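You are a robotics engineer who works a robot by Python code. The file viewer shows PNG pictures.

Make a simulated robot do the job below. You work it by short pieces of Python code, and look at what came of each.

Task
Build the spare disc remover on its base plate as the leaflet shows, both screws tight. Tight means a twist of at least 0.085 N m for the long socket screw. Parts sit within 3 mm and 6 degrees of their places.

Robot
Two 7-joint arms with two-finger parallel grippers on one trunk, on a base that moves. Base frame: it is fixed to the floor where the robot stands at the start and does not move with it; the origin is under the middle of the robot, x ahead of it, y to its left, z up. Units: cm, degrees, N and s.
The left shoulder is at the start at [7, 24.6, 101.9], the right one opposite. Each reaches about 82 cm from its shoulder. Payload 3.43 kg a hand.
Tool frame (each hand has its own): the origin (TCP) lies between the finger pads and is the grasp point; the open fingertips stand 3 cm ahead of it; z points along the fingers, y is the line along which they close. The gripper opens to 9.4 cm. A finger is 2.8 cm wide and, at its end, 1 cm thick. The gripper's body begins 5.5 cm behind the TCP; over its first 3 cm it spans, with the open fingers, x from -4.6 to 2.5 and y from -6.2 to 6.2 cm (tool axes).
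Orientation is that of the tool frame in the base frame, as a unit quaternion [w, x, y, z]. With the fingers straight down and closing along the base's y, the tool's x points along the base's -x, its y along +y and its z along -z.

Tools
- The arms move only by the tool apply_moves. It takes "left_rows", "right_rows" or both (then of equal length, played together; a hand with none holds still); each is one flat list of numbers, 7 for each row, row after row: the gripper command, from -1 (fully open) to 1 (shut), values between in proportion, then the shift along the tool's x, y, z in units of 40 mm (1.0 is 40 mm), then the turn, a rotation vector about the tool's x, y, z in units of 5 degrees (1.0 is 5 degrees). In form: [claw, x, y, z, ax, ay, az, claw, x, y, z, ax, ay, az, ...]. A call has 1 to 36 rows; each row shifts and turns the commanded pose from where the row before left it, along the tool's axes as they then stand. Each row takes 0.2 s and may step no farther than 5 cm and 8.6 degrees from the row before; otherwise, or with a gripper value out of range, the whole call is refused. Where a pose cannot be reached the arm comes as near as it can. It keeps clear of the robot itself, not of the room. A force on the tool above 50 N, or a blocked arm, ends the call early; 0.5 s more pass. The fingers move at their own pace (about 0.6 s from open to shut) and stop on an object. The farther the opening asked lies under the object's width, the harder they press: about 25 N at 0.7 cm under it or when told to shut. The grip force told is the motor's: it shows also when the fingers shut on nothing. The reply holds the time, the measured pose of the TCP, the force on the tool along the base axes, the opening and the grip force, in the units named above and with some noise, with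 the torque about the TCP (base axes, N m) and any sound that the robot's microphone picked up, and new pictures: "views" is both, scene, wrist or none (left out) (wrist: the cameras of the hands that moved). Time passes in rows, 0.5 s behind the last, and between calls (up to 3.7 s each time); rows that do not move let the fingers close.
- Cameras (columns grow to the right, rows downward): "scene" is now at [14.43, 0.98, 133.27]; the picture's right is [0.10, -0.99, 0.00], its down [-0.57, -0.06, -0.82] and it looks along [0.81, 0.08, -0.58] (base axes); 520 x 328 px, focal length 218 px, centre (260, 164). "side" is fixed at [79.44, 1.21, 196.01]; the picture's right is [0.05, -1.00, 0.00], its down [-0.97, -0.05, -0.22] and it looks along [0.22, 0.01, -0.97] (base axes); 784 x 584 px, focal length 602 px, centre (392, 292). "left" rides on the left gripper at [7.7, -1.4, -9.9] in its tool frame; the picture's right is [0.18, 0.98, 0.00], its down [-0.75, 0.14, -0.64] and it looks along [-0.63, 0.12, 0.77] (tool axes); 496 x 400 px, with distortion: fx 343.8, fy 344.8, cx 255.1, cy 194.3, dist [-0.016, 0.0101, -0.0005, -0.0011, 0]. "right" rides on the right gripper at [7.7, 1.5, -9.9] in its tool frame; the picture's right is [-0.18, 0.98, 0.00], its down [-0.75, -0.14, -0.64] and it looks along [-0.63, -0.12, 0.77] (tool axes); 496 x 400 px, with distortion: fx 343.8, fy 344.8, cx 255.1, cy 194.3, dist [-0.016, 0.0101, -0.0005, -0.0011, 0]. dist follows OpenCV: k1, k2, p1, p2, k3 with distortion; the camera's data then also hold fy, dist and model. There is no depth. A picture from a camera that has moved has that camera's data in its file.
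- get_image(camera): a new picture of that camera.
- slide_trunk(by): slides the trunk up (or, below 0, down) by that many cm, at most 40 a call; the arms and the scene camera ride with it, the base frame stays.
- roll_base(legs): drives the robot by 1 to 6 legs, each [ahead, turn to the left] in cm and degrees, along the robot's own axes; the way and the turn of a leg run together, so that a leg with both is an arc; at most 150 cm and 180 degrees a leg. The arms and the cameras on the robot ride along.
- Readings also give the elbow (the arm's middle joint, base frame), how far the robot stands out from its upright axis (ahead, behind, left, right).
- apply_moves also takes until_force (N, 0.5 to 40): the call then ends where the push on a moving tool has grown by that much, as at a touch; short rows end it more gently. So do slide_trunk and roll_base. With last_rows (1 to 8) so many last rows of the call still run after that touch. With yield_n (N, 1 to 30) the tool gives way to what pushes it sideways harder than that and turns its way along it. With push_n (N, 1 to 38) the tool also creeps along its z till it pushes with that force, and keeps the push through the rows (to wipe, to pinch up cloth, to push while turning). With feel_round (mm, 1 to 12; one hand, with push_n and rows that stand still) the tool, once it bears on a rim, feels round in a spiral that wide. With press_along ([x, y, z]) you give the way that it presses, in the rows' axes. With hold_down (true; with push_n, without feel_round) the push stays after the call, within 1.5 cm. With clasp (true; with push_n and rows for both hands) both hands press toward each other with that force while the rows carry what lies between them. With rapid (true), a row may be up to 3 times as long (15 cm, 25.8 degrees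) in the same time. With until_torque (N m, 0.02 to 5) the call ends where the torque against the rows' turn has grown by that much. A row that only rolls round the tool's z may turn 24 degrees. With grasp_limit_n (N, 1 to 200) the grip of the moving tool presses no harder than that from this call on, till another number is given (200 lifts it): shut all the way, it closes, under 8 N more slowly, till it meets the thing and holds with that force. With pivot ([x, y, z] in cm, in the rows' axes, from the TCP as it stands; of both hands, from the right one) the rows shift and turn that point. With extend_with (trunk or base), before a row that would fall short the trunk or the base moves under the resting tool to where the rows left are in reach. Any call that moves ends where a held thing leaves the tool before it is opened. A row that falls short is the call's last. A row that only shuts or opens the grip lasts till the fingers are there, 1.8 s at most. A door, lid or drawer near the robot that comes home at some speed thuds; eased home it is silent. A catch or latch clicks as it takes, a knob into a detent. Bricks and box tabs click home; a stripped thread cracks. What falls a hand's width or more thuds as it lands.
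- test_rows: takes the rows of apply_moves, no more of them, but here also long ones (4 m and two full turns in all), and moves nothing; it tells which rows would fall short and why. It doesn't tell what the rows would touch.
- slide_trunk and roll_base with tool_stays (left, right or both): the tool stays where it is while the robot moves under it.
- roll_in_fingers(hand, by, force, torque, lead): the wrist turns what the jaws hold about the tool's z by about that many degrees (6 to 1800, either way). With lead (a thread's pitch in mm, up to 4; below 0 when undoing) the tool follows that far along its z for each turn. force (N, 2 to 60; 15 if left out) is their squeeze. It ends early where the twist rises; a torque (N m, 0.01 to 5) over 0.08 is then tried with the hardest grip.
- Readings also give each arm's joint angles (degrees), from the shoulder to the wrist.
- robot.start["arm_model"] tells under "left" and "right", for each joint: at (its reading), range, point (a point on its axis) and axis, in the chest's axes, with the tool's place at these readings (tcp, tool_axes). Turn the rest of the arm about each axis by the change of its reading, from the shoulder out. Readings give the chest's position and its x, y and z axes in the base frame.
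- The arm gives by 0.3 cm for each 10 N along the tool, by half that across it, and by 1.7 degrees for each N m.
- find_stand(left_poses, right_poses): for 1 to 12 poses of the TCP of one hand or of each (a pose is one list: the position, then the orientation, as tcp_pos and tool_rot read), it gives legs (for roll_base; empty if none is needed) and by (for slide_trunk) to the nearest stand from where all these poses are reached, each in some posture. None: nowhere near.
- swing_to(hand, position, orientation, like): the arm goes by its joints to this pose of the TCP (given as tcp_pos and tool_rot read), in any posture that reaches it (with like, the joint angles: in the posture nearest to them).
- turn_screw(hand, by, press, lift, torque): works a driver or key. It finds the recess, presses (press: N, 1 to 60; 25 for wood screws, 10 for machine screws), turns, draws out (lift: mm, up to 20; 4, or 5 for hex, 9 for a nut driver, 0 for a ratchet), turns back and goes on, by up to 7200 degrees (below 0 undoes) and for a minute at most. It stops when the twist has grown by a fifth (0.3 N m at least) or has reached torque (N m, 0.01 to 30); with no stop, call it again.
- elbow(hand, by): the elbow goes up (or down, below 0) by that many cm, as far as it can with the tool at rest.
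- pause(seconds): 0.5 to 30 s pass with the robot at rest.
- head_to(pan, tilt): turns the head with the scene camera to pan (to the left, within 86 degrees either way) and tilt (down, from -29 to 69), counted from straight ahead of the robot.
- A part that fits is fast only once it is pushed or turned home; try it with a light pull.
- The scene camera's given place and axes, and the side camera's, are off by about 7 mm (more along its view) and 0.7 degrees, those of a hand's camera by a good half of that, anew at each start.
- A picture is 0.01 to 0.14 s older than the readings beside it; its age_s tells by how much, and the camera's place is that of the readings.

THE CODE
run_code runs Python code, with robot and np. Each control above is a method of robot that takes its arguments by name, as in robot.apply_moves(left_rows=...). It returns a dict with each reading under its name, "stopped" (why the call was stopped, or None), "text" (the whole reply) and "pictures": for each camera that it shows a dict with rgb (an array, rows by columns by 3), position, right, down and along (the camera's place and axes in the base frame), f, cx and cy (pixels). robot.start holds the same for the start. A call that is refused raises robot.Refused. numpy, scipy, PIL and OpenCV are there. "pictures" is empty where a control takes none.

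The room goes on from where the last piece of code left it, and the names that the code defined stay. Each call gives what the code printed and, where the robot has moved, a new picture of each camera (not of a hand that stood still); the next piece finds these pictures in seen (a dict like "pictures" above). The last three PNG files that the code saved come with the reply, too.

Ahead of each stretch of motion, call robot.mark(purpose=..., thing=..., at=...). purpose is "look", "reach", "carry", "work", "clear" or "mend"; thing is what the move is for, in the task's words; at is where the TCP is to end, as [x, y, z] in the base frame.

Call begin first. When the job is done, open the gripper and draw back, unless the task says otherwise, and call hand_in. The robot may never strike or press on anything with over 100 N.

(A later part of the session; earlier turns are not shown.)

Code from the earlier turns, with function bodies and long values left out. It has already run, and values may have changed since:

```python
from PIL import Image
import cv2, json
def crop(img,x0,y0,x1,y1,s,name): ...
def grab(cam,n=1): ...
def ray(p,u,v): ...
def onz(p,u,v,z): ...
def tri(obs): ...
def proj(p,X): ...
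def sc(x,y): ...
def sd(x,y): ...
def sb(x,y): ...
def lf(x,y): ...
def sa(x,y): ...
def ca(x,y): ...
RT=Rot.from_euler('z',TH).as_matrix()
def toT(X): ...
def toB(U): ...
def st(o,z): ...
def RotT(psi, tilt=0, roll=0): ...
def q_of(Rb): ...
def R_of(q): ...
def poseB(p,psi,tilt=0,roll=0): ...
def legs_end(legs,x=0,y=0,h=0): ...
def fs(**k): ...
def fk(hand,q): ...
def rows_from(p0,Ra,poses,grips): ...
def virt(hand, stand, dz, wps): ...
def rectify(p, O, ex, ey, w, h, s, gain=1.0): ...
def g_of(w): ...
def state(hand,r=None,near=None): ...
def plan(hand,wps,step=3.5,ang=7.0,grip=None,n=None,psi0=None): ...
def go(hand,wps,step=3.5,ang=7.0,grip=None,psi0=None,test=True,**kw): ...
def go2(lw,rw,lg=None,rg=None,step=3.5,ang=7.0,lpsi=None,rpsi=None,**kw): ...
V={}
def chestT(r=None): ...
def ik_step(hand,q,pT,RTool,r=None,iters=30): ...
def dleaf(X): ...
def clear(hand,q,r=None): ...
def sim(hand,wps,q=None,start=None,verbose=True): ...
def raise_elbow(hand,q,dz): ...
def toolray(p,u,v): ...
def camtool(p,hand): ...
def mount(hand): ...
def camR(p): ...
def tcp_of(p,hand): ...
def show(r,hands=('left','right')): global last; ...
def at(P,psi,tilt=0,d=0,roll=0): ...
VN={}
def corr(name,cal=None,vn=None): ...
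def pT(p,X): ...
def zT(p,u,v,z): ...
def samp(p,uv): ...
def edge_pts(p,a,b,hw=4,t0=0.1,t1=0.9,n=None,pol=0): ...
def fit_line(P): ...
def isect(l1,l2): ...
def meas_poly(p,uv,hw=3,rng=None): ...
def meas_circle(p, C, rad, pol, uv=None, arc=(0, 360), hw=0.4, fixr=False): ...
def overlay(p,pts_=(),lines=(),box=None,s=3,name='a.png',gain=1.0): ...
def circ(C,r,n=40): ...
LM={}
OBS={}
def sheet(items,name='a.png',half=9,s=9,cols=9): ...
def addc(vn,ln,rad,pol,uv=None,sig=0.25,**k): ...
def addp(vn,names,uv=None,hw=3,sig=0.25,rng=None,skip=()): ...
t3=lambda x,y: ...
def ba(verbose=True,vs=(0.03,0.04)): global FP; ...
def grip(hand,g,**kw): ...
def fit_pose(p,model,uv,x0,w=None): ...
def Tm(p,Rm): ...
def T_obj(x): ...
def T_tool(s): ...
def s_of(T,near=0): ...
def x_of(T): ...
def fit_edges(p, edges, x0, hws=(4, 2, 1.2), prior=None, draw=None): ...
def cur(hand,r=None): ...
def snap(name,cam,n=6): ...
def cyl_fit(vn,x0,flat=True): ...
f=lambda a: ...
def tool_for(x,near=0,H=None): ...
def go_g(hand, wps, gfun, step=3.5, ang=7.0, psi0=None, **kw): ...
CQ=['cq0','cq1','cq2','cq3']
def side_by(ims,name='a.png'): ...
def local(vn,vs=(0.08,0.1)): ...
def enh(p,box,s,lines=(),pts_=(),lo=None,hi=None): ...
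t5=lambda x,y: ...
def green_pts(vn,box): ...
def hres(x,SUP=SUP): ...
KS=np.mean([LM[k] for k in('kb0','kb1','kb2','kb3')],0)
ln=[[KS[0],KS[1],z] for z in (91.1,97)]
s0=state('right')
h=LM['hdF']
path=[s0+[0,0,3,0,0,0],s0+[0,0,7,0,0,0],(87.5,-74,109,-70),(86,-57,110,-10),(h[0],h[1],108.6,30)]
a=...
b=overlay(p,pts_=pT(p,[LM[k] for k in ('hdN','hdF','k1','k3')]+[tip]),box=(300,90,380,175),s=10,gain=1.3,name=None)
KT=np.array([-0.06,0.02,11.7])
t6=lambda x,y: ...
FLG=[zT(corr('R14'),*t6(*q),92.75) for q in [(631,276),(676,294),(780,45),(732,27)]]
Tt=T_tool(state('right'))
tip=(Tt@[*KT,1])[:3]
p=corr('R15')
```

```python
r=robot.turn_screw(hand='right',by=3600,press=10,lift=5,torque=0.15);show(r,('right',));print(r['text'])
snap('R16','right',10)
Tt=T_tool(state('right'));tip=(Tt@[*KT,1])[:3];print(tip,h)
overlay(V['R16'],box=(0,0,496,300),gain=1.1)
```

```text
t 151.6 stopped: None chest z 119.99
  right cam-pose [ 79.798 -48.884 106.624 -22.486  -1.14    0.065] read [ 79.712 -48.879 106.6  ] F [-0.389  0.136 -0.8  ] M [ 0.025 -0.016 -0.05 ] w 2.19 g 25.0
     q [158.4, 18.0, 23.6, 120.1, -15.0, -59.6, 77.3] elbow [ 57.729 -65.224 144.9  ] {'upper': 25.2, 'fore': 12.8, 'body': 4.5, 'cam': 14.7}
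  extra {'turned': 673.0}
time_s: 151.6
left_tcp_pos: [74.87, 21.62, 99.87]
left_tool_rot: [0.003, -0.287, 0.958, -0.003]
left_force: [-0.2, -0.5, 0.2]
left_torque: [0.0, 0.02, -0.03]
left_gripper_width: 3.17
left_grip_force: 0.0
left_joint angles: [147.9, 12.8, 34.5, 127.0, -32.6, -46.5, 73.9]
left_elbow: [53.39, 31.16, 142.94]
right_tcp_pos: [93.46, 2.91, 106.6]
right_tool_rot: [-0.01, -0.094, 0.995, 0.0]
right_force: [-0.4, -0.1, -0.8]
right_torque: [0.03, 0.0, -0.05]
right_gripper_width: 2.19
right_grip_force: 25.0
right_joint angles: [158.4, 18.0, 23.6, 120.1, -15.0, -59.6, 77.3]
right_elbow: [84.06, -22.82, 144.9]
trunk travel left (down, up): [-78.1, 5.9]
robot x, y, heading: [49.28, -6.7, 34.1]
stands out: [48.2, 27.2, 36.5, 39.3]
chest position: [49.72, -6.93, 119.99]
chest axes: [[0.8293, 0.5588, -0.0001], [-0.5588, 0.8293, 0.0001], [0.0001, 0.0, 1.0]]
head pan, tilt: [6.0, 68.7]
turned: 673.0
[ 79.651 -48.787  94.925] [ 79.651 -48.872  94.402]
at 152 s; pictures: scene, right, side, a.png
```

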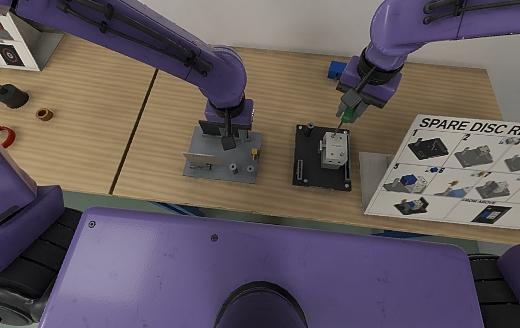

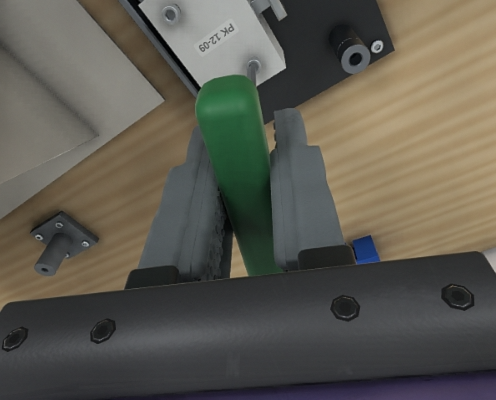

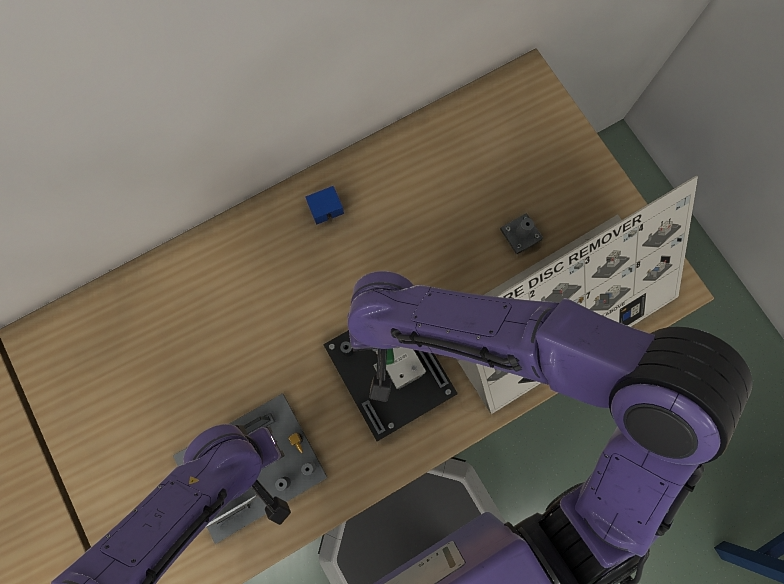

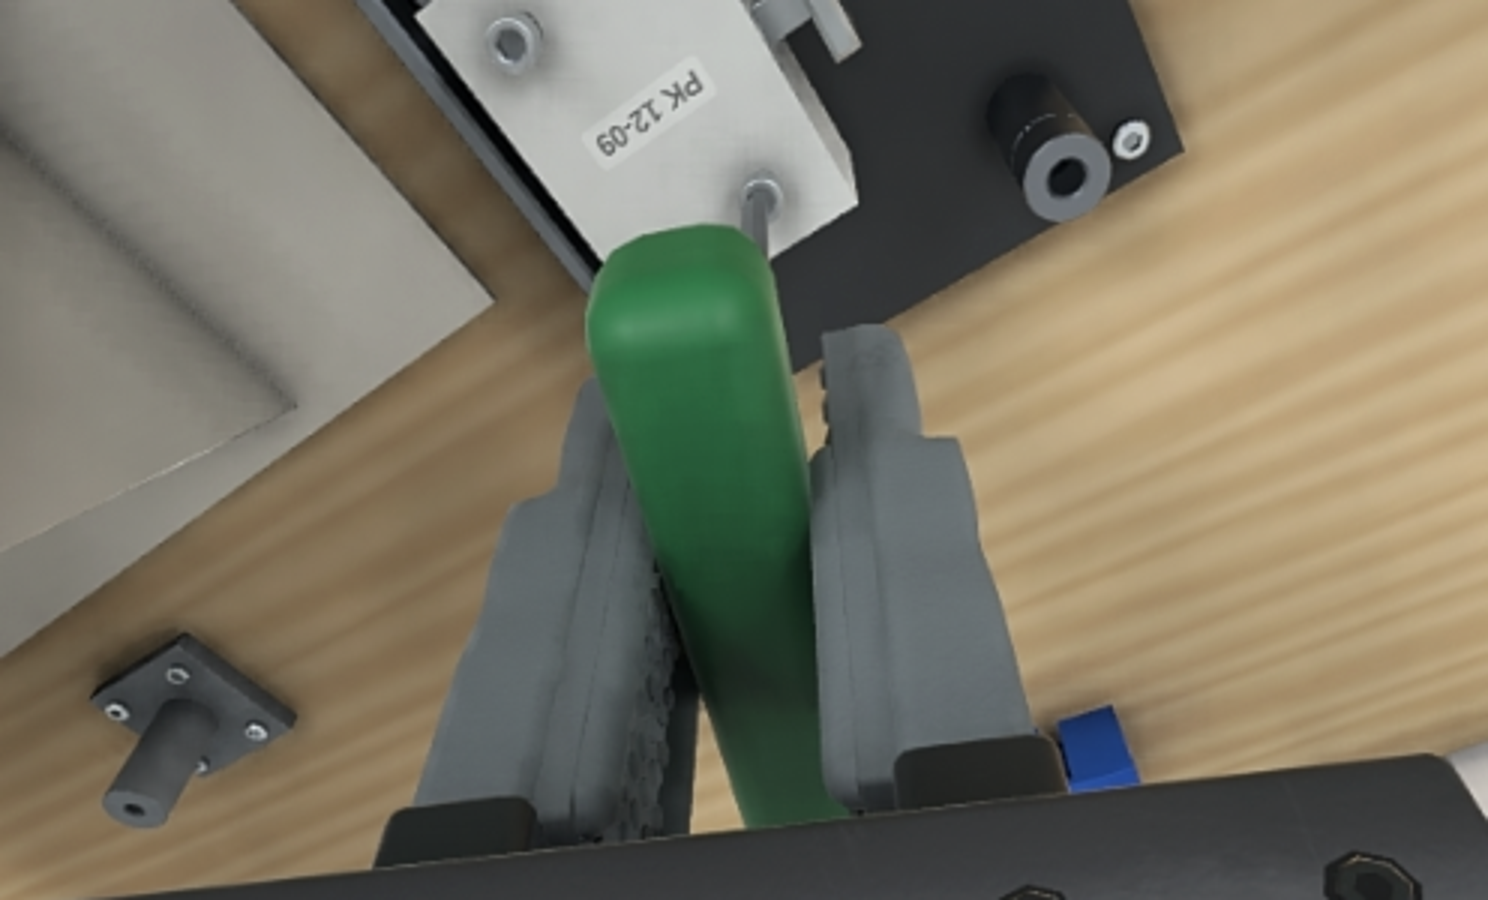

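```python
def keyview(vn,name=None):
    Tt=T_tool(V[vn]['state']);tip=(Tt@[*KT,1])[:3];p=corr(vn)
    return overlay(p,lines=[pT(p,circ([LM[k][0],LM[k][1],94.0],.5)) for k in ('hdN','hdF')],box=(225,40,285,90),s=12,gain=1.1,name=name)
s0=state('right')
go('right',[at((tip[0],tip[1]-0.03,tip[2]-0.1),s0[3],0,KT)],step=0.8)
snap('R17','right',10)
r=robot.turn_screw(hand='right',by=3600,press=10,lift=5,torque=0.15);show(r,('right',))
snap('R18','right',10)
Tt=T_tool(state('right'));tip=(Tt@[*KT,1])[:3];print(tip,h)
side_by([keyview('R17'),keyview('R18')])
```

```text
t 152.3 stopped: None chest z 119.99
  right cam-pose [ 79.54  -48.951 106.474 -22.487   0.103  -0.02 ] read [ 79.494 -48.975 106.45 ] F [ 0.334 -0.22  -0.8  ] M [ 0.033  0.014 -0.01 ] w 2.19 g 24.7
     q [159.2, 17.5, 23.4, 121.4, -16.1, -58.0, 77.7] elbow [ 57.479 -65.131 145.24 ] {'upper': 25.3, 'fore': 12.7, 'body': 4.4, 'cam': 14.8}
  extra {"right joints allow a turn about the tool's z of": [140.0, -330.0]}
t 215.0 stopped: the bit has found no recess chest z 119.99
  right cam-pose [ 79.464 -48.892 105.561 168.301  -1.181  -0.507] read [ 79.388 -48.882 105.58 ] F [-0.967 -0.561 -0.7  ] M [-0.02   0.025  0.01 ] w 2.19 g 24.7
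     q [139.0, 42.5, 45.8, 122.4, -41.5, -79.4, -83.9] elbow [ 61.651 -75.337 136.07 ] {'upper': 21.5, 'fore': 11.1, 'body': 4.5, 'cam': 11.8}
  extra {'left_mean force': [-0.04, -0.02, 0.05], 'right_mean force': [0.03, -0.11, 2.71], 'turned': 0.0}
[ 79.658 -48.847  93.862] [ 79.651 -48.872  94.402]
at 215 s; pictures: scene, right, side, a.png
```

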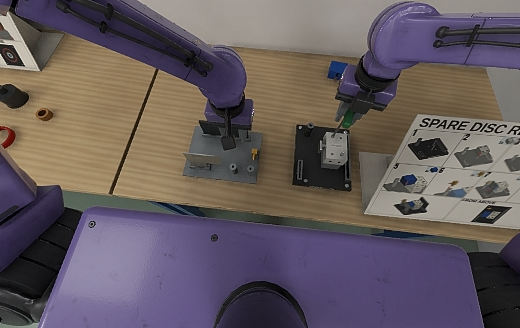

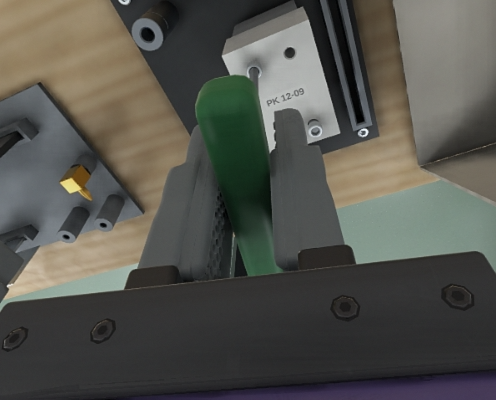

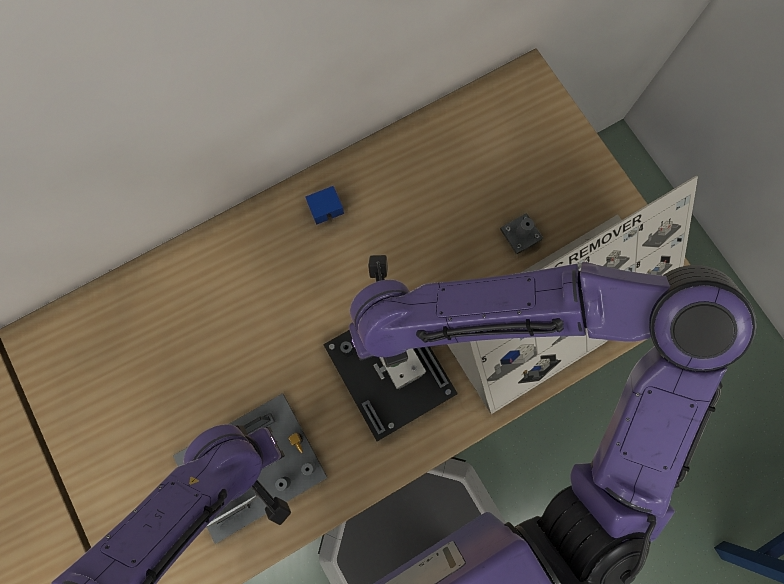

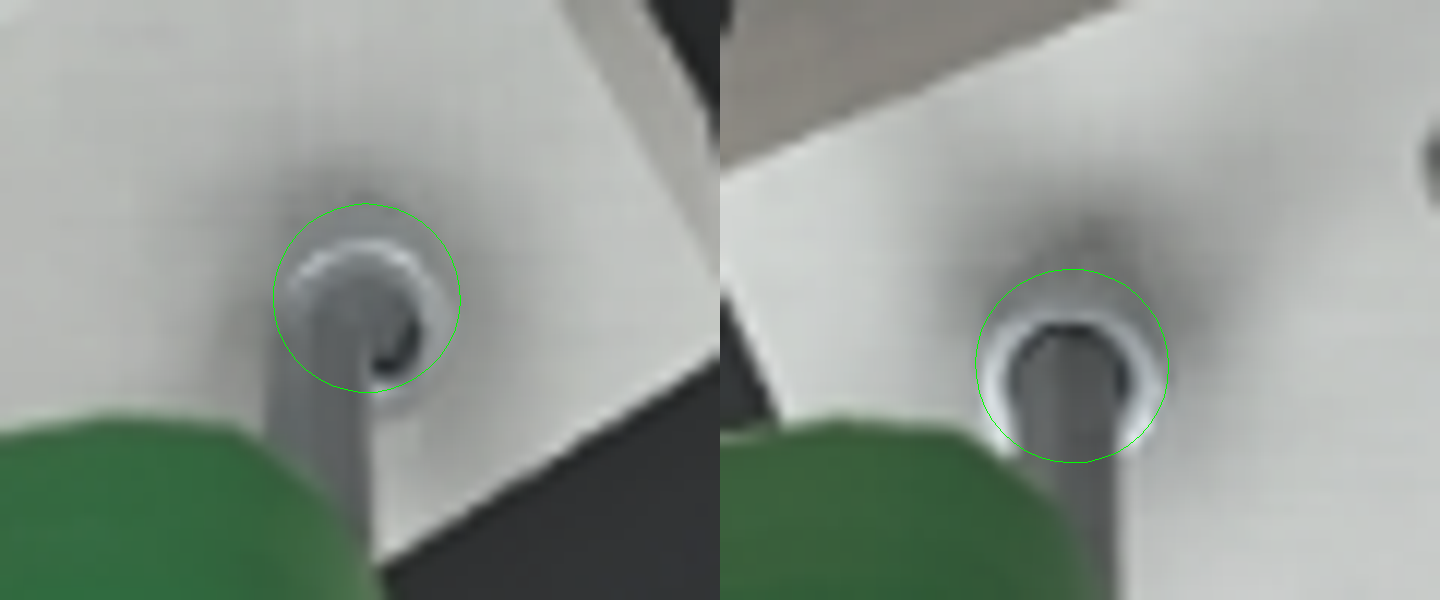

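```python
print(r['text'])
snap('R18','right',20)
for vn,ls in [('R17',['cq2','cq0']),('R18',['cq2','cq3','cq0']),('R16',['cq2','cq0']),('R15',['cq2','cq3'])]:
    p=corr(vn)
    for n in ls:
        i=CQ.index(n);c=LM[n];l=[fit_line(edge_pts(p,*pT(p,[c,c+(LM[CQ[j]]-c)*0.25]),2.5)) for j in ((i+1)%4,(i-1)%4)] if not(vn in('R17','R16') and n=='cq0') else None
        if l: OBS[(vn,n)]=(*isect(*l),.3)
    if vn in('R18','R15'): addc(vn,'k3',.35,1,sig=.4);addc(vn,'bBR',.48,-1,hw=.25,sig=.4)
    if vn!='R15': addc(vn,'post',1.0,0,hw=.15,sig=.3)
    if vn in('R16','R17'): addc(vn,'bBL',.48,-1,hw=.25,sig=.4)
    local(vn)
ims=[]
for vn in ('R14','R15','R17','R18'):
    p=corr(vn);c=pT(p,[h[0],h[1],94.2])[0].astype(int)
    ims.append(overlay(p,lines=[pT(p,circ([LM['k2'][0],LM['k2'][1],z],.48)) for z in (94.3,)],pts_=pT(p,[[LM['k2'][0],LM['k2'][1],z] for z in (93.4,93.9,94.4)]),box=(c[0]-13,c[1]-16,c[0]+14,c[1]+18),s=16,gain=1.15,name=None))
side_by(ims)
ims=[overlay(V[vn],box=(185,50,300,285),s=4,gain=1.4,name=None) for vn in('R14','R17','R18')];side_by(ims,'b.png')
```

```text
time_s: 215.0
left_tcp_pos: [74.83, 21.64, 99.89]
left_tool_rot: [0.003, -0.287, 0.958, -0.003]
left_force: [0.1, -0.1, -0.1]
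left_mean force: [-0.04, -0.02, 0.05]
left_torque: [0.01, 0.0, 0.01]
left_gripper_width: 3.17
left_grip_force: 0.1
left_joint angles: [147.9, 12.9, 34.5, 127.1, -32.6, -46.5, 73.9]
left_elbow: [53.39, 31.16, 142.94]
right_tcp_pos: [93.19, 2.73, 105.58]
right_tool_rot: [-0.007, 0.982, 0.187, 0.009]
right_force: [-0.5, -1.0, -0.7]
right_mean force: [0.03, -0.11, 2.71]
right_torque: [-0.03, 0.01, 0.01]
right_gripper_width: 2.19
right_grip_force: 24.7
right_joint angles: [139.0, 42.5, 45.8, 122.4, -41.5, -79.4, -83.9]
right_elbow: [92.89, -29.12, 136.07]
trunk travel left (down, up): [-78.1, 5.9]
robot x, y, heading: [49.28, -6.7, 34.1]
stands out: [51.3, 27.2, 36.5, 50.3]
chest position: [49.68, -6.91, 119.99]
chest axes: [[0.8293, 0.5588, 0.0001], [-0.5588, 0.8293, -0.0002], [-0.0002, 0.0002, 1.0]]
head pan, tilt: [6.0, 68.7]
turned: 0.0
stopped: the bit has found no recess
R17 post [ 83.705 -43.138  92.003] 0.997
R17 bBL [ 85.903 -40.959  86.763] 0.494
local R17 [-0.048  0.038 -0.169  0.049  0.084 -0.042] rms 1.9207491682450857
R18 k3 [ 79.665 -51.235  93.386] 0.321
R18 bBR [ 85.942 -55.041  86.762] 0.599
R18 post [ 83.667 -43.077  92.003] 0.984
local R18 [ 0.019 -0.031 -0.052 -0.091  0.004  0.001] rms 1.7676533637673446
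R16 post [ 83.705 -43.02   92.003] 0.997
R16 bBL [ 85.906 -40.819  86.763] 0.488
local R16 [-0.052 -0.002 -0.014  0.013 -0.003 -0.014] rms 0.34497320181207475
R15 k3 [ 79.701 -51.259  93.386] 0.335
R15 bBR [ 85.891 -55.116  86.762] 0.493
local R15 [-0.002 -0.053 -0.046 -0.011  0.041  0.003] rms 0.9825346578776775
at 215 s; pictures: a.png, b.png
```

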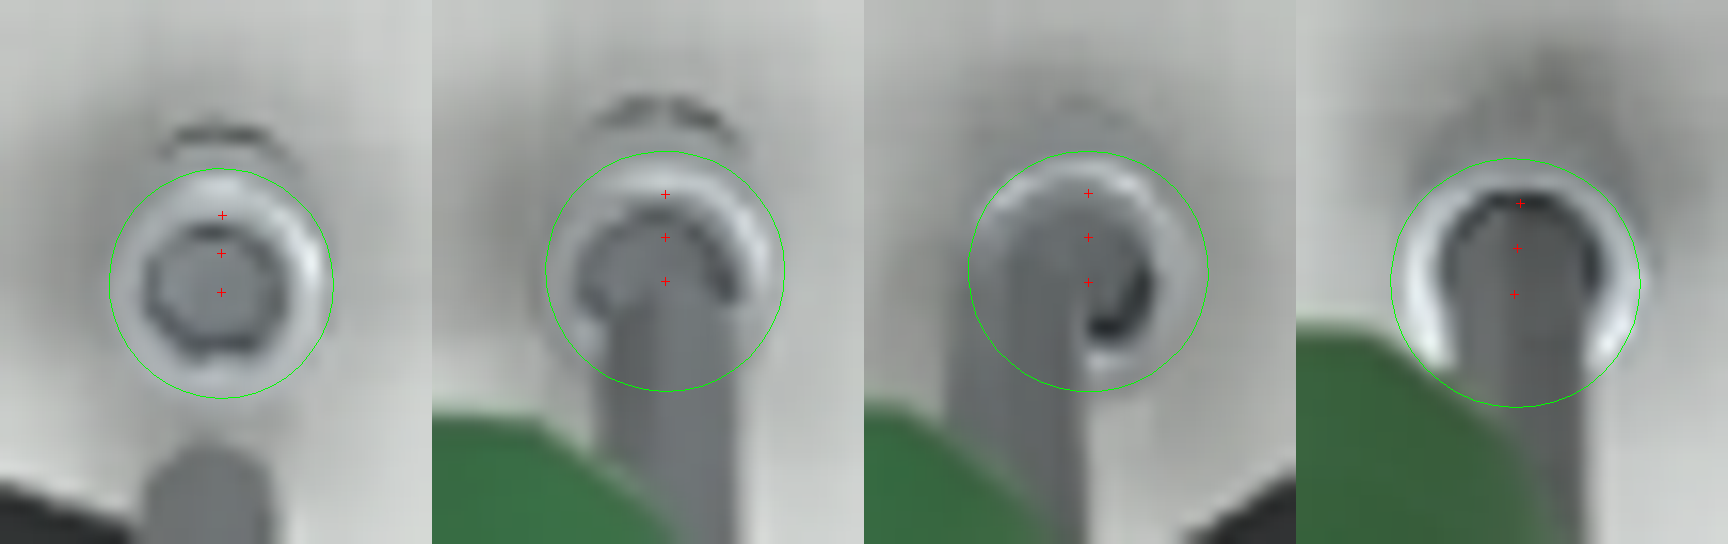

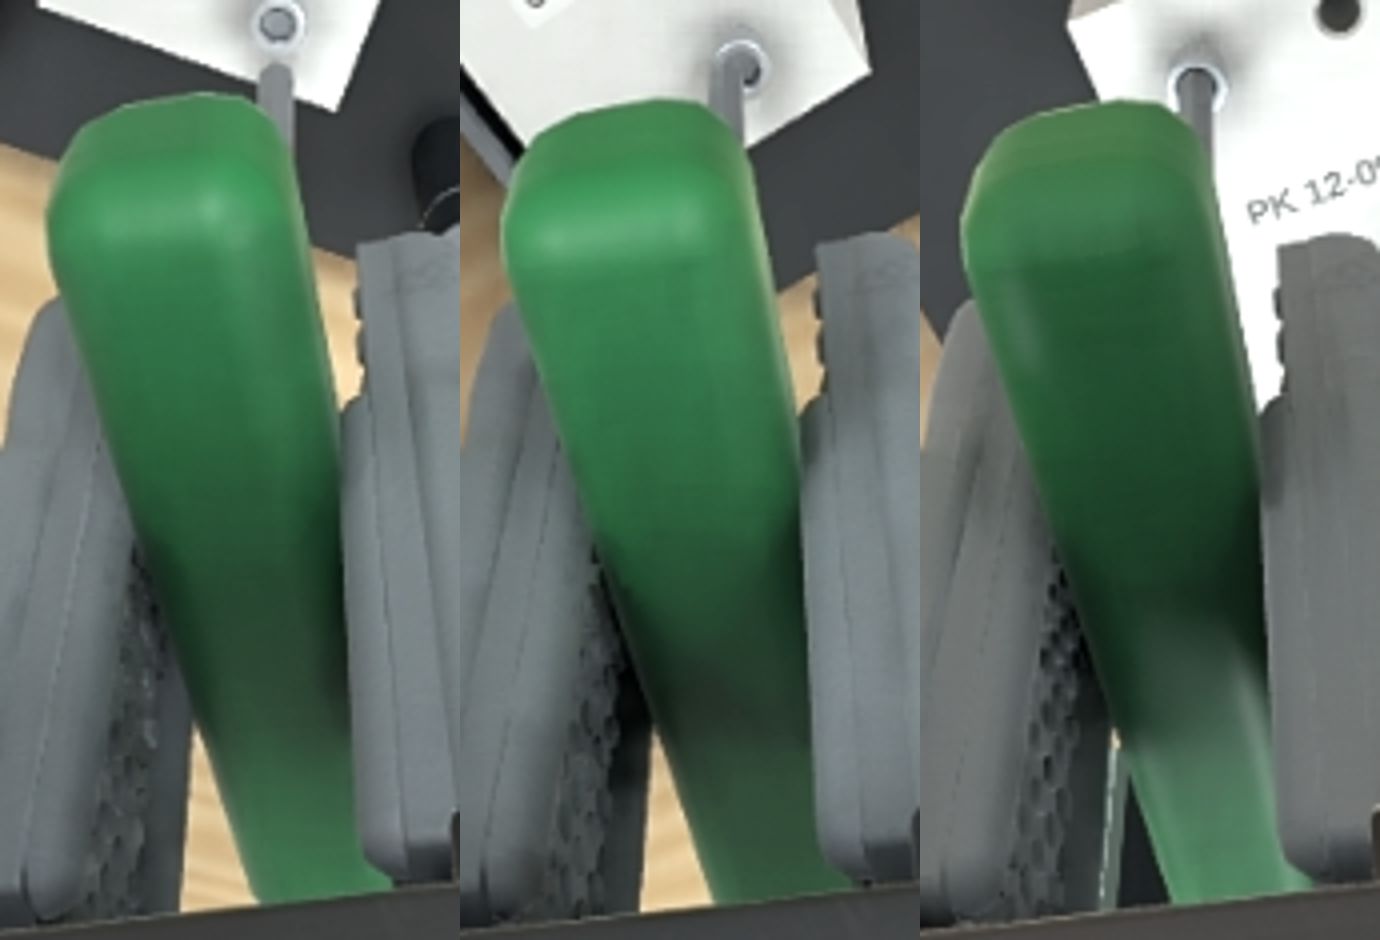

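```python
def tip_now(): return (T_tool(state('right'))@[*KT,1])[:3]
def stroke(deg,per=8.0,upright=True,**kw):
    s0=state('right');tp=tip_now();n=int(np.ceil(abs(deg)/per));poses=[]
    for i in range(1,n+1):
        k=max(0,1-i/6) if upright else 1; q=at(tp,s0[3]-deg*i/n,s0[4]*k,KT,s0[5]*k); poses.append((toB(q[:3]),RT@RotT(*q[3:])))
    rows=rows_from(*cur('right'),poses,[1.0]*n)
    t=robot.test_rows(right_rows=rows)
    if 'every row is in reach' not in t['text']: raise Exception(t['text'])
    r=robot.apply_moves(right_rows=rows,**kw);show(r,('right',));print('tip',tip_now());return r
r=stroke(240,push_n=6,until_torque=0.11)
snap('R19','right',12)
side_by([keyview('R18'),keyview('R19')])
```

```text
t 221.5 stopped: None chest z 119.97
  right cam-pose [ 79.753 -48.772 105.5   -71.417   0.08    0.001] read [ 79.714 -48.785 105.56 ] F [-0.52  -0.974  7.3  ] M [-0.048  0.091  0.02 ] w 2.19 g 24.9
     q [166.0, -13.8, 8.9, 121.0, 29.4, -51.2, 86.0] elbow [ 54.567 -50.13  146.63 ] {'upper': 25.3, 'fore': 12.0, 'body': 4.2, 'cam': 17.8}
  extra {"right joints allow a turn about the tool's z of": [20.0, -340.0]}
tip [ 79.797 -48.838  93.8  ]
at 222 s; pictures: scene, right, side, a.png
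```

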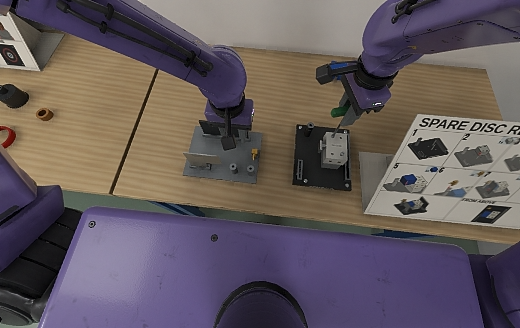

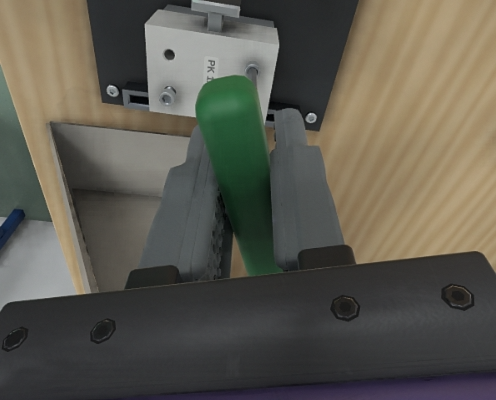

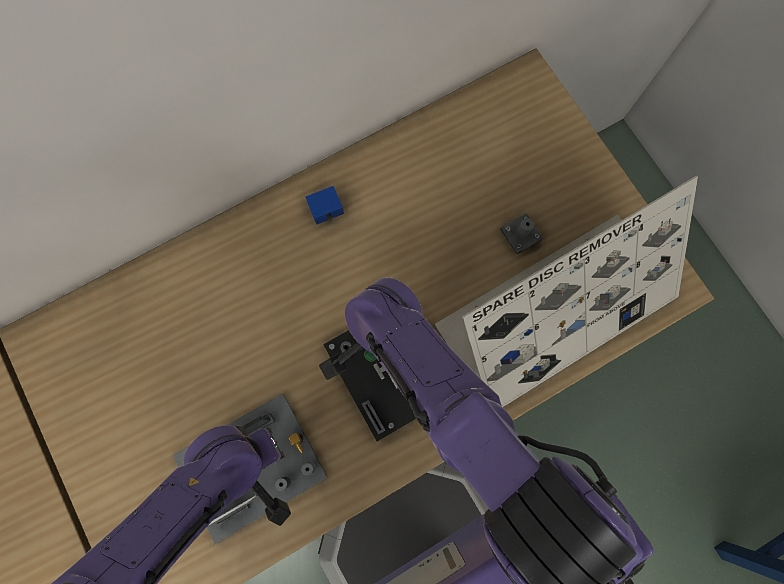

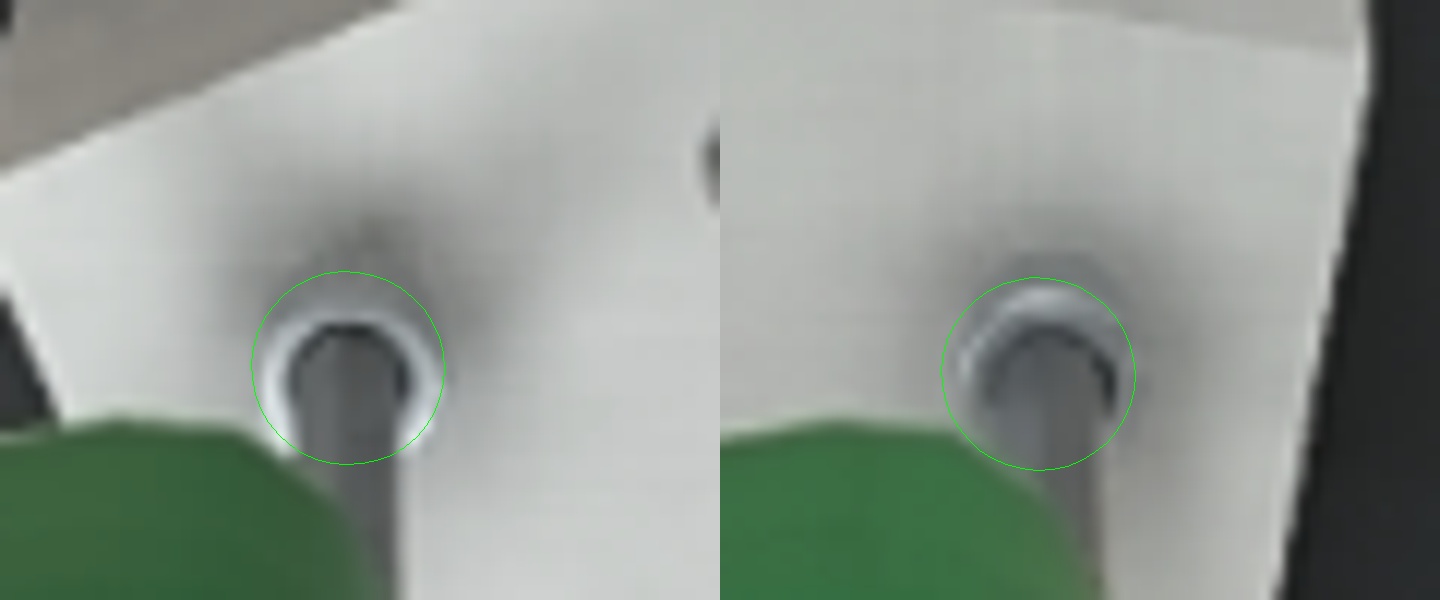

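```python
from matplotlib.path import Path as MPath
```

```text
Traceback (most recent call last):
  File "code51", line 2, in <module>
    from matplotlib.path import Path as MPath
ModuleNotFoundError: No module named 'matplotlib'
at 222 s; pictures: none, as the robot has not moved
```

```python
OCC=np.array([(0,300),(122,280),(165,165),(190,125),(192,85),(215,70),(250,68),(262,100),(300,103),(325,145),(356,250),(496,245),(496,400),(0,400)],np.float32)
def auto_local(vn,occ=OCC,cands=None):
    for k in [k for k in OBS if k[0]==vn]: del OBS[k]
    VN.pop(vn,None);p=corr(vn)
    for n,rad,pol,hw in cands or [('k1',.33,1,.4),('k3',.33,1,.4),('post',1.0,0,.2),('bBL',.49,-1,.3),('bBR',.49,-1,.3),('bFR',.49,-1,.3),('bFL',.49,-1,.3)]:
        ring=pT(p,circ(LM[n],rad*1.3,12))
        if ring[:,1].min()<2 or ring[:,0].min()<2 or ring[:,0].max()>493 or any(cv2.pointPolygonTest(occ,(float(a),float(b)),False)>=0 for a,b in ring) or ring[:,1].max()>300: continue
        q,C,rr=meas_circle(p,LM[n],rad,pol,hw=hw)
        if abs(rr-rad)<0.04 and np.linalg.norm(C-LM[n])<0.3: OBS[(vn,n)]=(*q,.35);print('  ',n,(C-LM[n])[:2],round(rr,3))
    if any(k[0]==vn for k in OBS): local(vn)
def true_tool(vn):
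    # tool pose (bench frame) as the local landmarks tell it
    c=V[vn]['cam'];a=corr(vn);b=corr(vn,None,np.zeros(6))
    Ta=Tm(toT(a['position']),RT.T@np.array([a['right'],a['down'],a['along']]).T);Tb=Tm(toT(b['position']),RT.T@np.array([b['right'],b['down'],b['along']]).T)
    return Ta@np.linalg.inv(Tb)@T_tool(V[vn]['state'])
def keyview(vn,S,name=None):
    Tt=true_tool(vn);tip=(Tt@[*KT,1])[:3];p=corr(vn);up=(Tt@[KT[0],KT[1],KT[2]-3,1])[:3];e=toT(p['right'])*.275;print(vn,'tip',tip,'socket',S)
    b=(238,48,270,86)
    return [overlay(p,box=b,s=20,gain=1.15,name=None),overlay(p,lines=[pT(p,circ(S,.32)),pT(p,circ(tip,.275)),pT(p,[tip+e,up+e]),pT(p,[tip-e,up-e])],box=b,s=20,gain=1.15,name=None)]
NV=[19]
def wind(deg=240,lift=0.9):
    n=int(np.ceil(deg/20));rows=[1.,0,0,-lift/8,0,0,0]*2+[1.,0,0,0,0,0,-deg/n/5]*n
    t=robot.test_rows(right_rows=rows)
    if 'every row is in reach' not in t['text']: raise Exception(t['text'])
    r=robot.apply_moves(right_rows=rows);show(r,('right',))
def look(S):
    NV[0]+=1;vn='R%d'%NV[0];snap(vn,'right',12);auto_local(vn);side_by(keyview(vn,S));return vn
SF=np.array([LM['k2'][0],LM['k2'][1],94.1])
wind();vn=look(SF)
```

```text
t 224.8 stopped: None chest z 120.07
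  right cam-pose [ 79.738 -48.826 106.164 168.085  -0.072   0.168] read [ 79.734 -48.774 106.12 ] F [-0.638 -0.06   0.3  ] M [ 0.031 -0.008 -0.02 ] w 2.19 g 25.0
     q [138.1, 42.1, 47.3, 121.0, -39.3, -82.1, -83.5] elbow [ 62.047 -75.299 135.67 ] {'upper': 21.3, 'fore': 11.6, 'body': 4.5, 'cam': 12.3}
  extra {"right joints allow a turn about the tool's z of": [280.0, -140.0]}
   k3 [ 0.11  -0.015] 0.327
   post [0.085 0.013] 0.994
   bFR [ 0.032 -0.029] 0.456
local R20 [ 0.031  0.045  0.097  0.002 -0.017  0.01 ] rms 0.6519654256372814
R20 tip [ 79.584 -48.857  94.419] socket [ 79.639 -48.854  94.1  ]
at 225 s; pictures: scene, right, side, a.png
```

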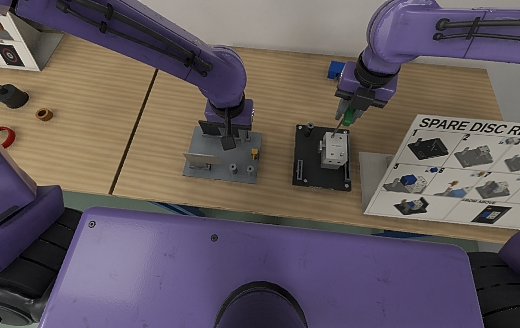

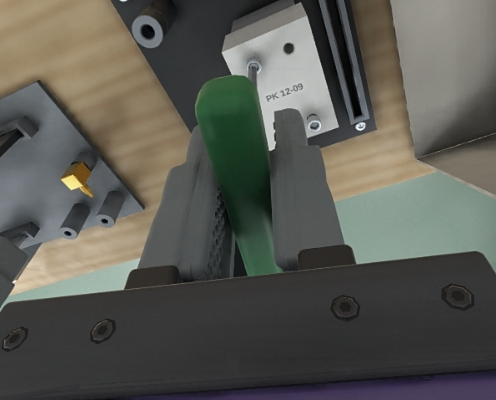

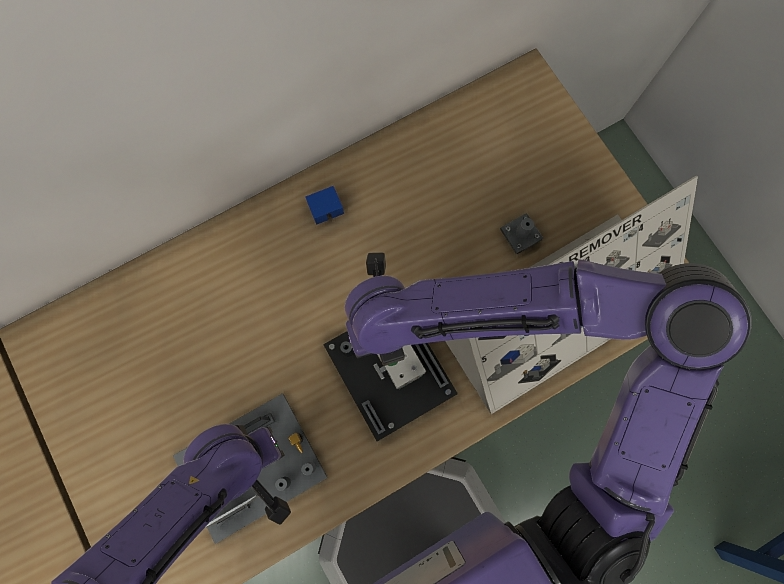

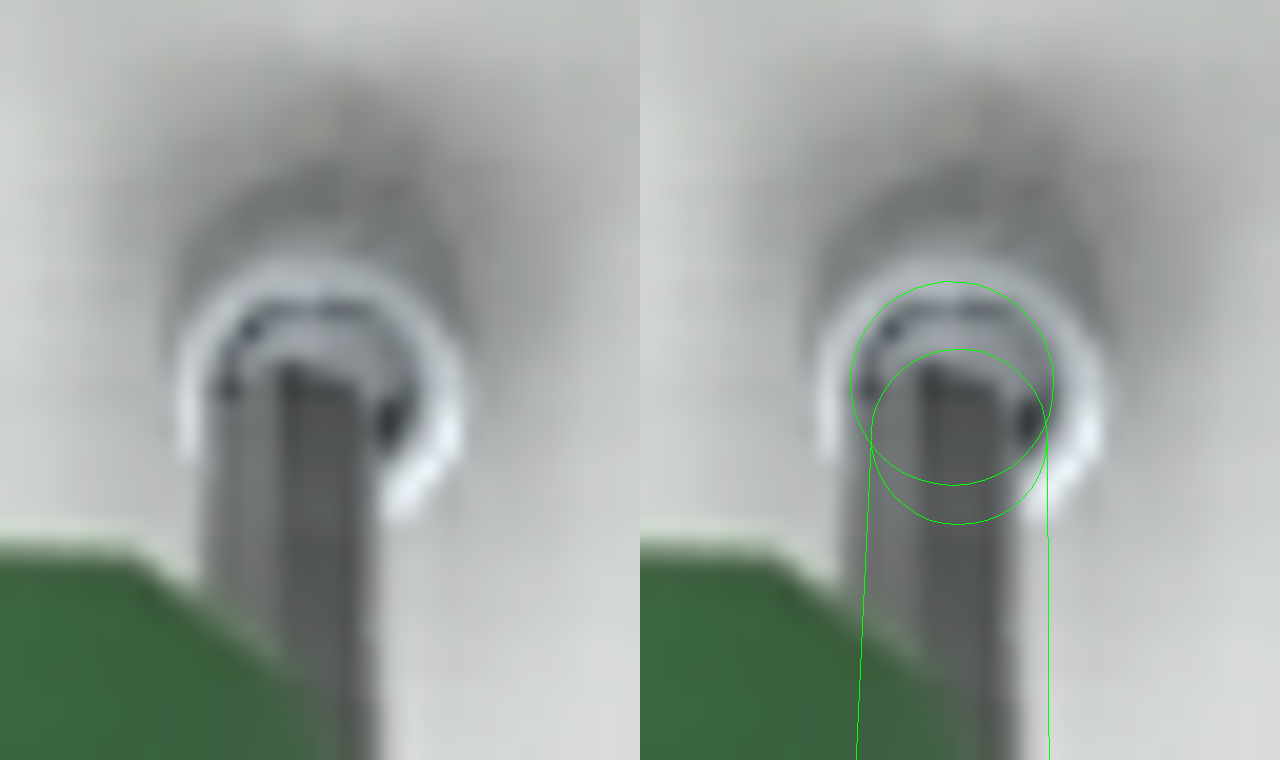

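```python
k20=lambda x,y:(238+x/20-.5,48+y/20-.5)
def aim(vn,tipxy,sockxy,zs):
    global KT
    p=corr(vn);Tt=true_tool(vn)
    if tipxy is not None:
        z=(Tt@[*KT,1])[2];KT=(np.linalg.inv(Tt)@[*zT(p,*k20(*tipxy),z),1])[:3]
    d=zT(p,*k20(*sockxy),zs)-(Tt@[*KT,1])[:3];print('KT',KT,'shift',d);return d
def setin(d,depth=0.6,dpsi=0):
    s0=state('right')
    r=go('right',[s0+[d[0],d[1],0.4*d[2],dpsi,0,0],s0+[d[0],d[1],d[2]-depth,dpsi,0,0]],step=0.2,until_force=5,psi0=s0[3]);print('tip',tip_now())
d=aim(vn,(288,447),(320,395),94.1);setin(d);vn=look(SF)
```

```text
KT [-0.071 -0.081 11.7  ] shift [ 0.005 -0.109 -0.319]
t 226.8 stopped: stopped in row 6 (right hand): the force on the tool changed by as much as was asked; the commanded pose now lies on the row's line, as far along as the tool got chest z 120.06
  right cam-pose [ 79.827 -48.887 105.452 168.148  -0.055   0.155] read [ 79.854 -48.865 105.38 ] F [ 1.356  0.425 -0.9  ] M [-0.072 -0.037 -0.03 ] w 2.19 g 24.8
     q [137.5, 42.1, 46.9, 121.0, -40.3, -81.2, -83.7] elbow [ 61.887 -75.086 135.96 ] {'upper': 21.1, 'fore': 11.2, 'body': 4.6, 'cam': 12.1}
  extra {"right joints allow a turn about the tool's z of": [280.0, -100.0], 'stopped in row 6 (right hand)': "the force on the tool changed by as much as was asked; the commanded pose now lies on the row's line, as far along as the tool got"}
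tip [ 79.778 -48.826  93.752]
   k3 [ 0.197 -0.005] 0.325
   post [ 0.155 -0.031] 0.985
local R21 [ 0.046  0.138  0.017 -0.064  0.01   0.039] rms 0.42235287203904914
R21 tip [ 79.627 -48.823  93.836] socket [ 79.639 -48.854  94.1  ]
at 227 s; pictures: scene, right, side, a.png
```

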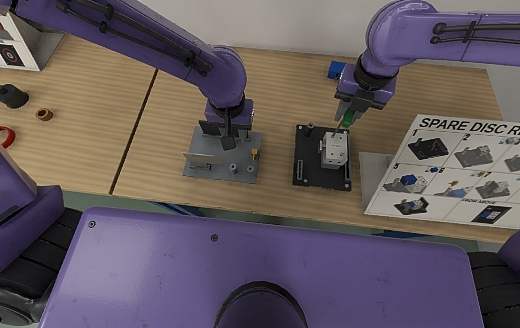

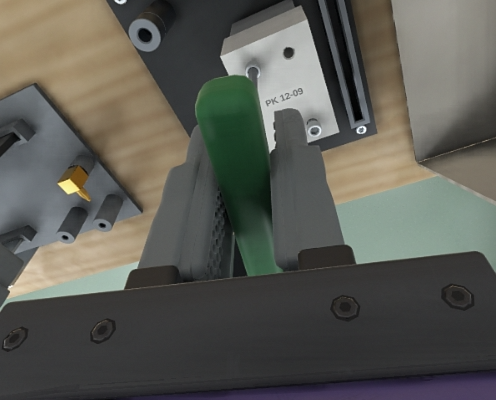

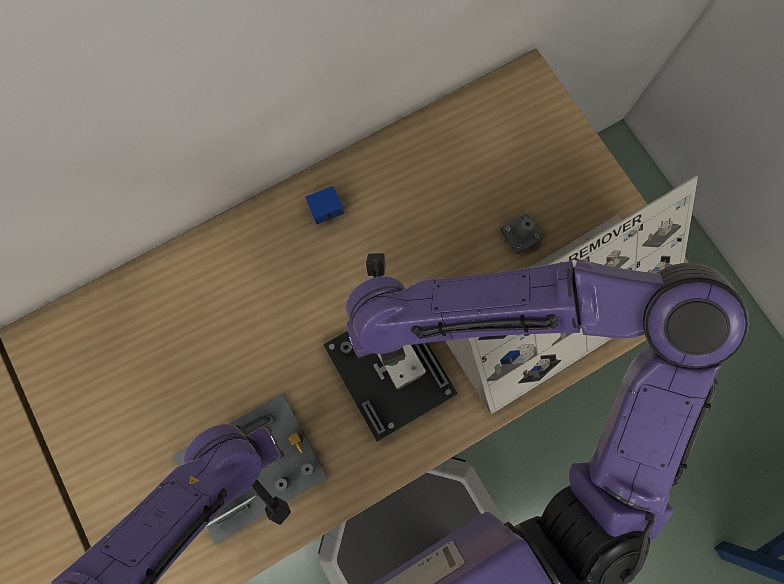

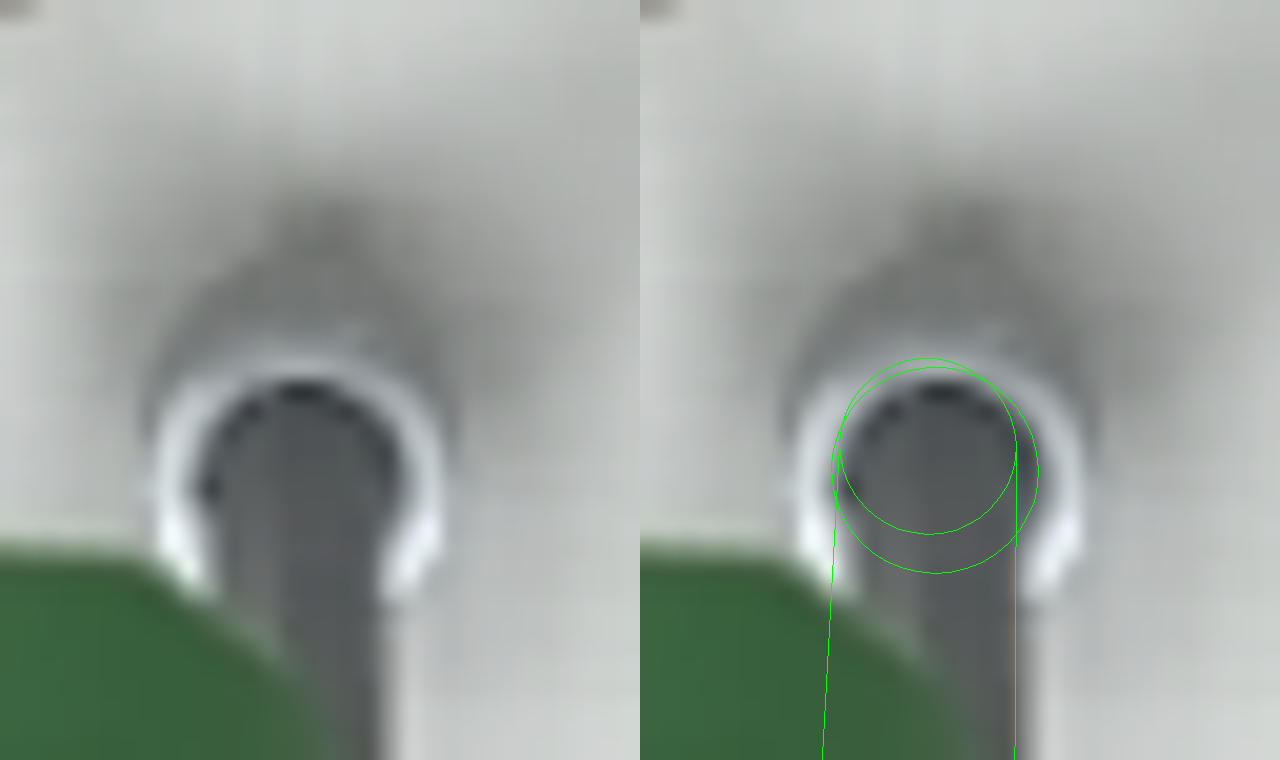

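```python
r=stroke(240,per=6.7,push_n=6,until_torque=0.11)
vn=look(SF)
```

```text
t 234.4 stopped: None chest z 119.99
  right cam-pose [ 79.715 -48.77  105.405 -71.676  -0.195   0.028] read [ 79.612 -48.778 105.38 ] F [-1.686 -0.927  3.9  ] M [-0.045  0.077 -0.02 ] w 2.19 g 25.0
     q [165.8, -13.0, 9.2, 121.0, 28.5, -50.9, 87.0] elbow [ 54.948 -50.643 146.56 ] {'upper': 25.3, 'fore': 12.0, 'body': 4.4, 'cam': 18.0}
  extra {"right joints allow a turn about the tool's z of": [20.0, -340.0]}
tip [ 79.653 -48.824  93.705]
   k1 [ 0.043 -0.024] 0.328
   bFR [-0.019 -0.018] 0.495
local R22 [-0.042 -0.028  0.006  0.002  0.043 -0.014] rms 0.7175997220712694
R22 tip [ 79.624 -48.809  93.682] socket [ 79.639 -48.854  94.1  ]
at 234 s; pictures: scene, right, side, a.png
```

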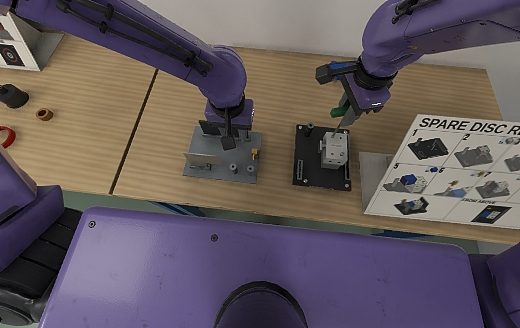

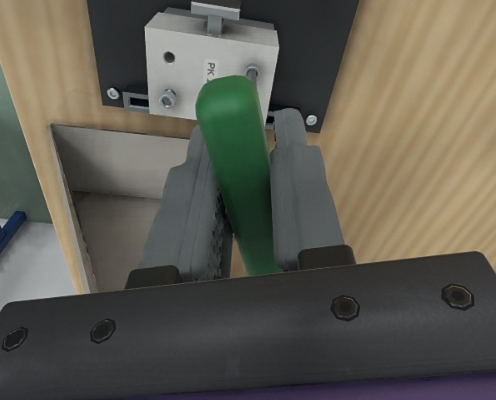

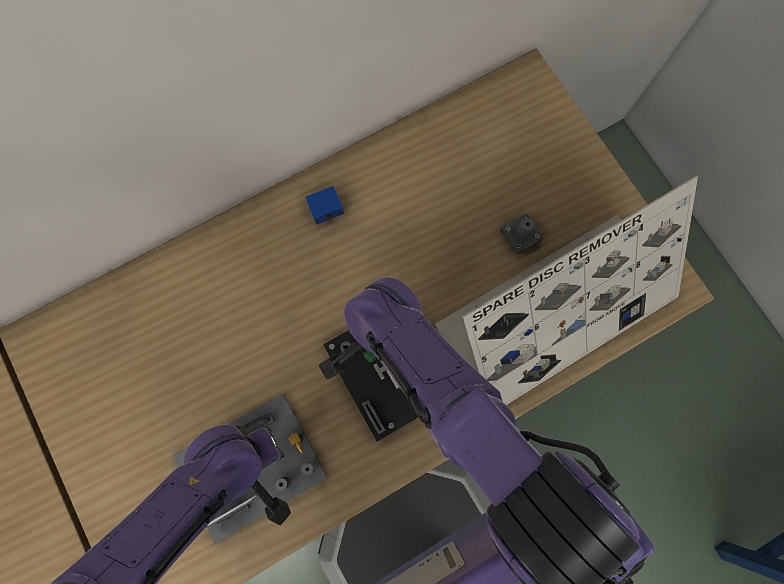

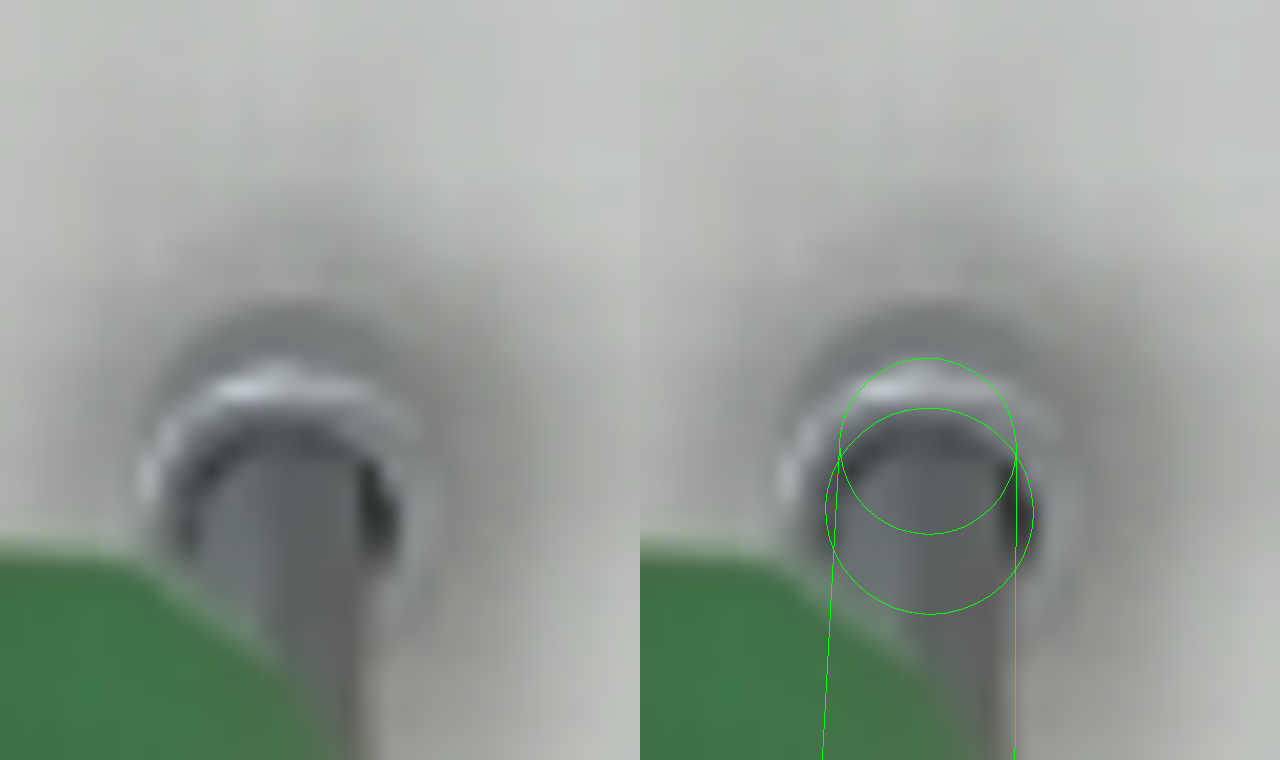

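```python
wind();vn=look(SF)
def top_rect(vn,C,half=1.6,s=130,z=93.39):
    return Image.fromarray(rectify(corr(vn),[C[0]+half,C[1]+half,z],[0,-1,0],[-1,0,0],2*half,2*half,s,1.1))
side_by([top_rect(v,SF+[0.3,0.3,0],1.5,140) for v in ('R19','R22','R20',vn)],'b.png')
```

```text
t 237.9 stopped: None chest z 119.96
  right cam-pose [ 79.755 -48.495 106.067 168.338  -0.072  -0.065] read [ 79.751 -48.474 106.05 ] F [-0.389  0.136 -0.8  ] M [-0.     0.036  0.02 ] w 2.19 g 25.5
     q [139.5, 40.8, 45.7, 120.8, -38.6, -80.1, -85.0] elbow [ 61.835 -74.693 136.53 ] {'upper': 21.7, 'fore': 11.8, 'body': 4.9, 'cam': 12.5}
  extra {"right joints allow a turn about the tool's z of": [270.0, -140.0]}
   k3 [0.114 0.127] 0.329
   post [0.09  0.115] 0.988
   bFR [0.055 0.08 ] 0.468
local R23 [ 0.134  0.03   0.047  0.008 -0.002  0.023] rms 0.6902902236511769
R23 tip [ 79.621 -48.497  94.349] socket [ 79.639 -48.854  94.1  ]
at 238 s; pictures: scene, right, side, a.png, b.png
```

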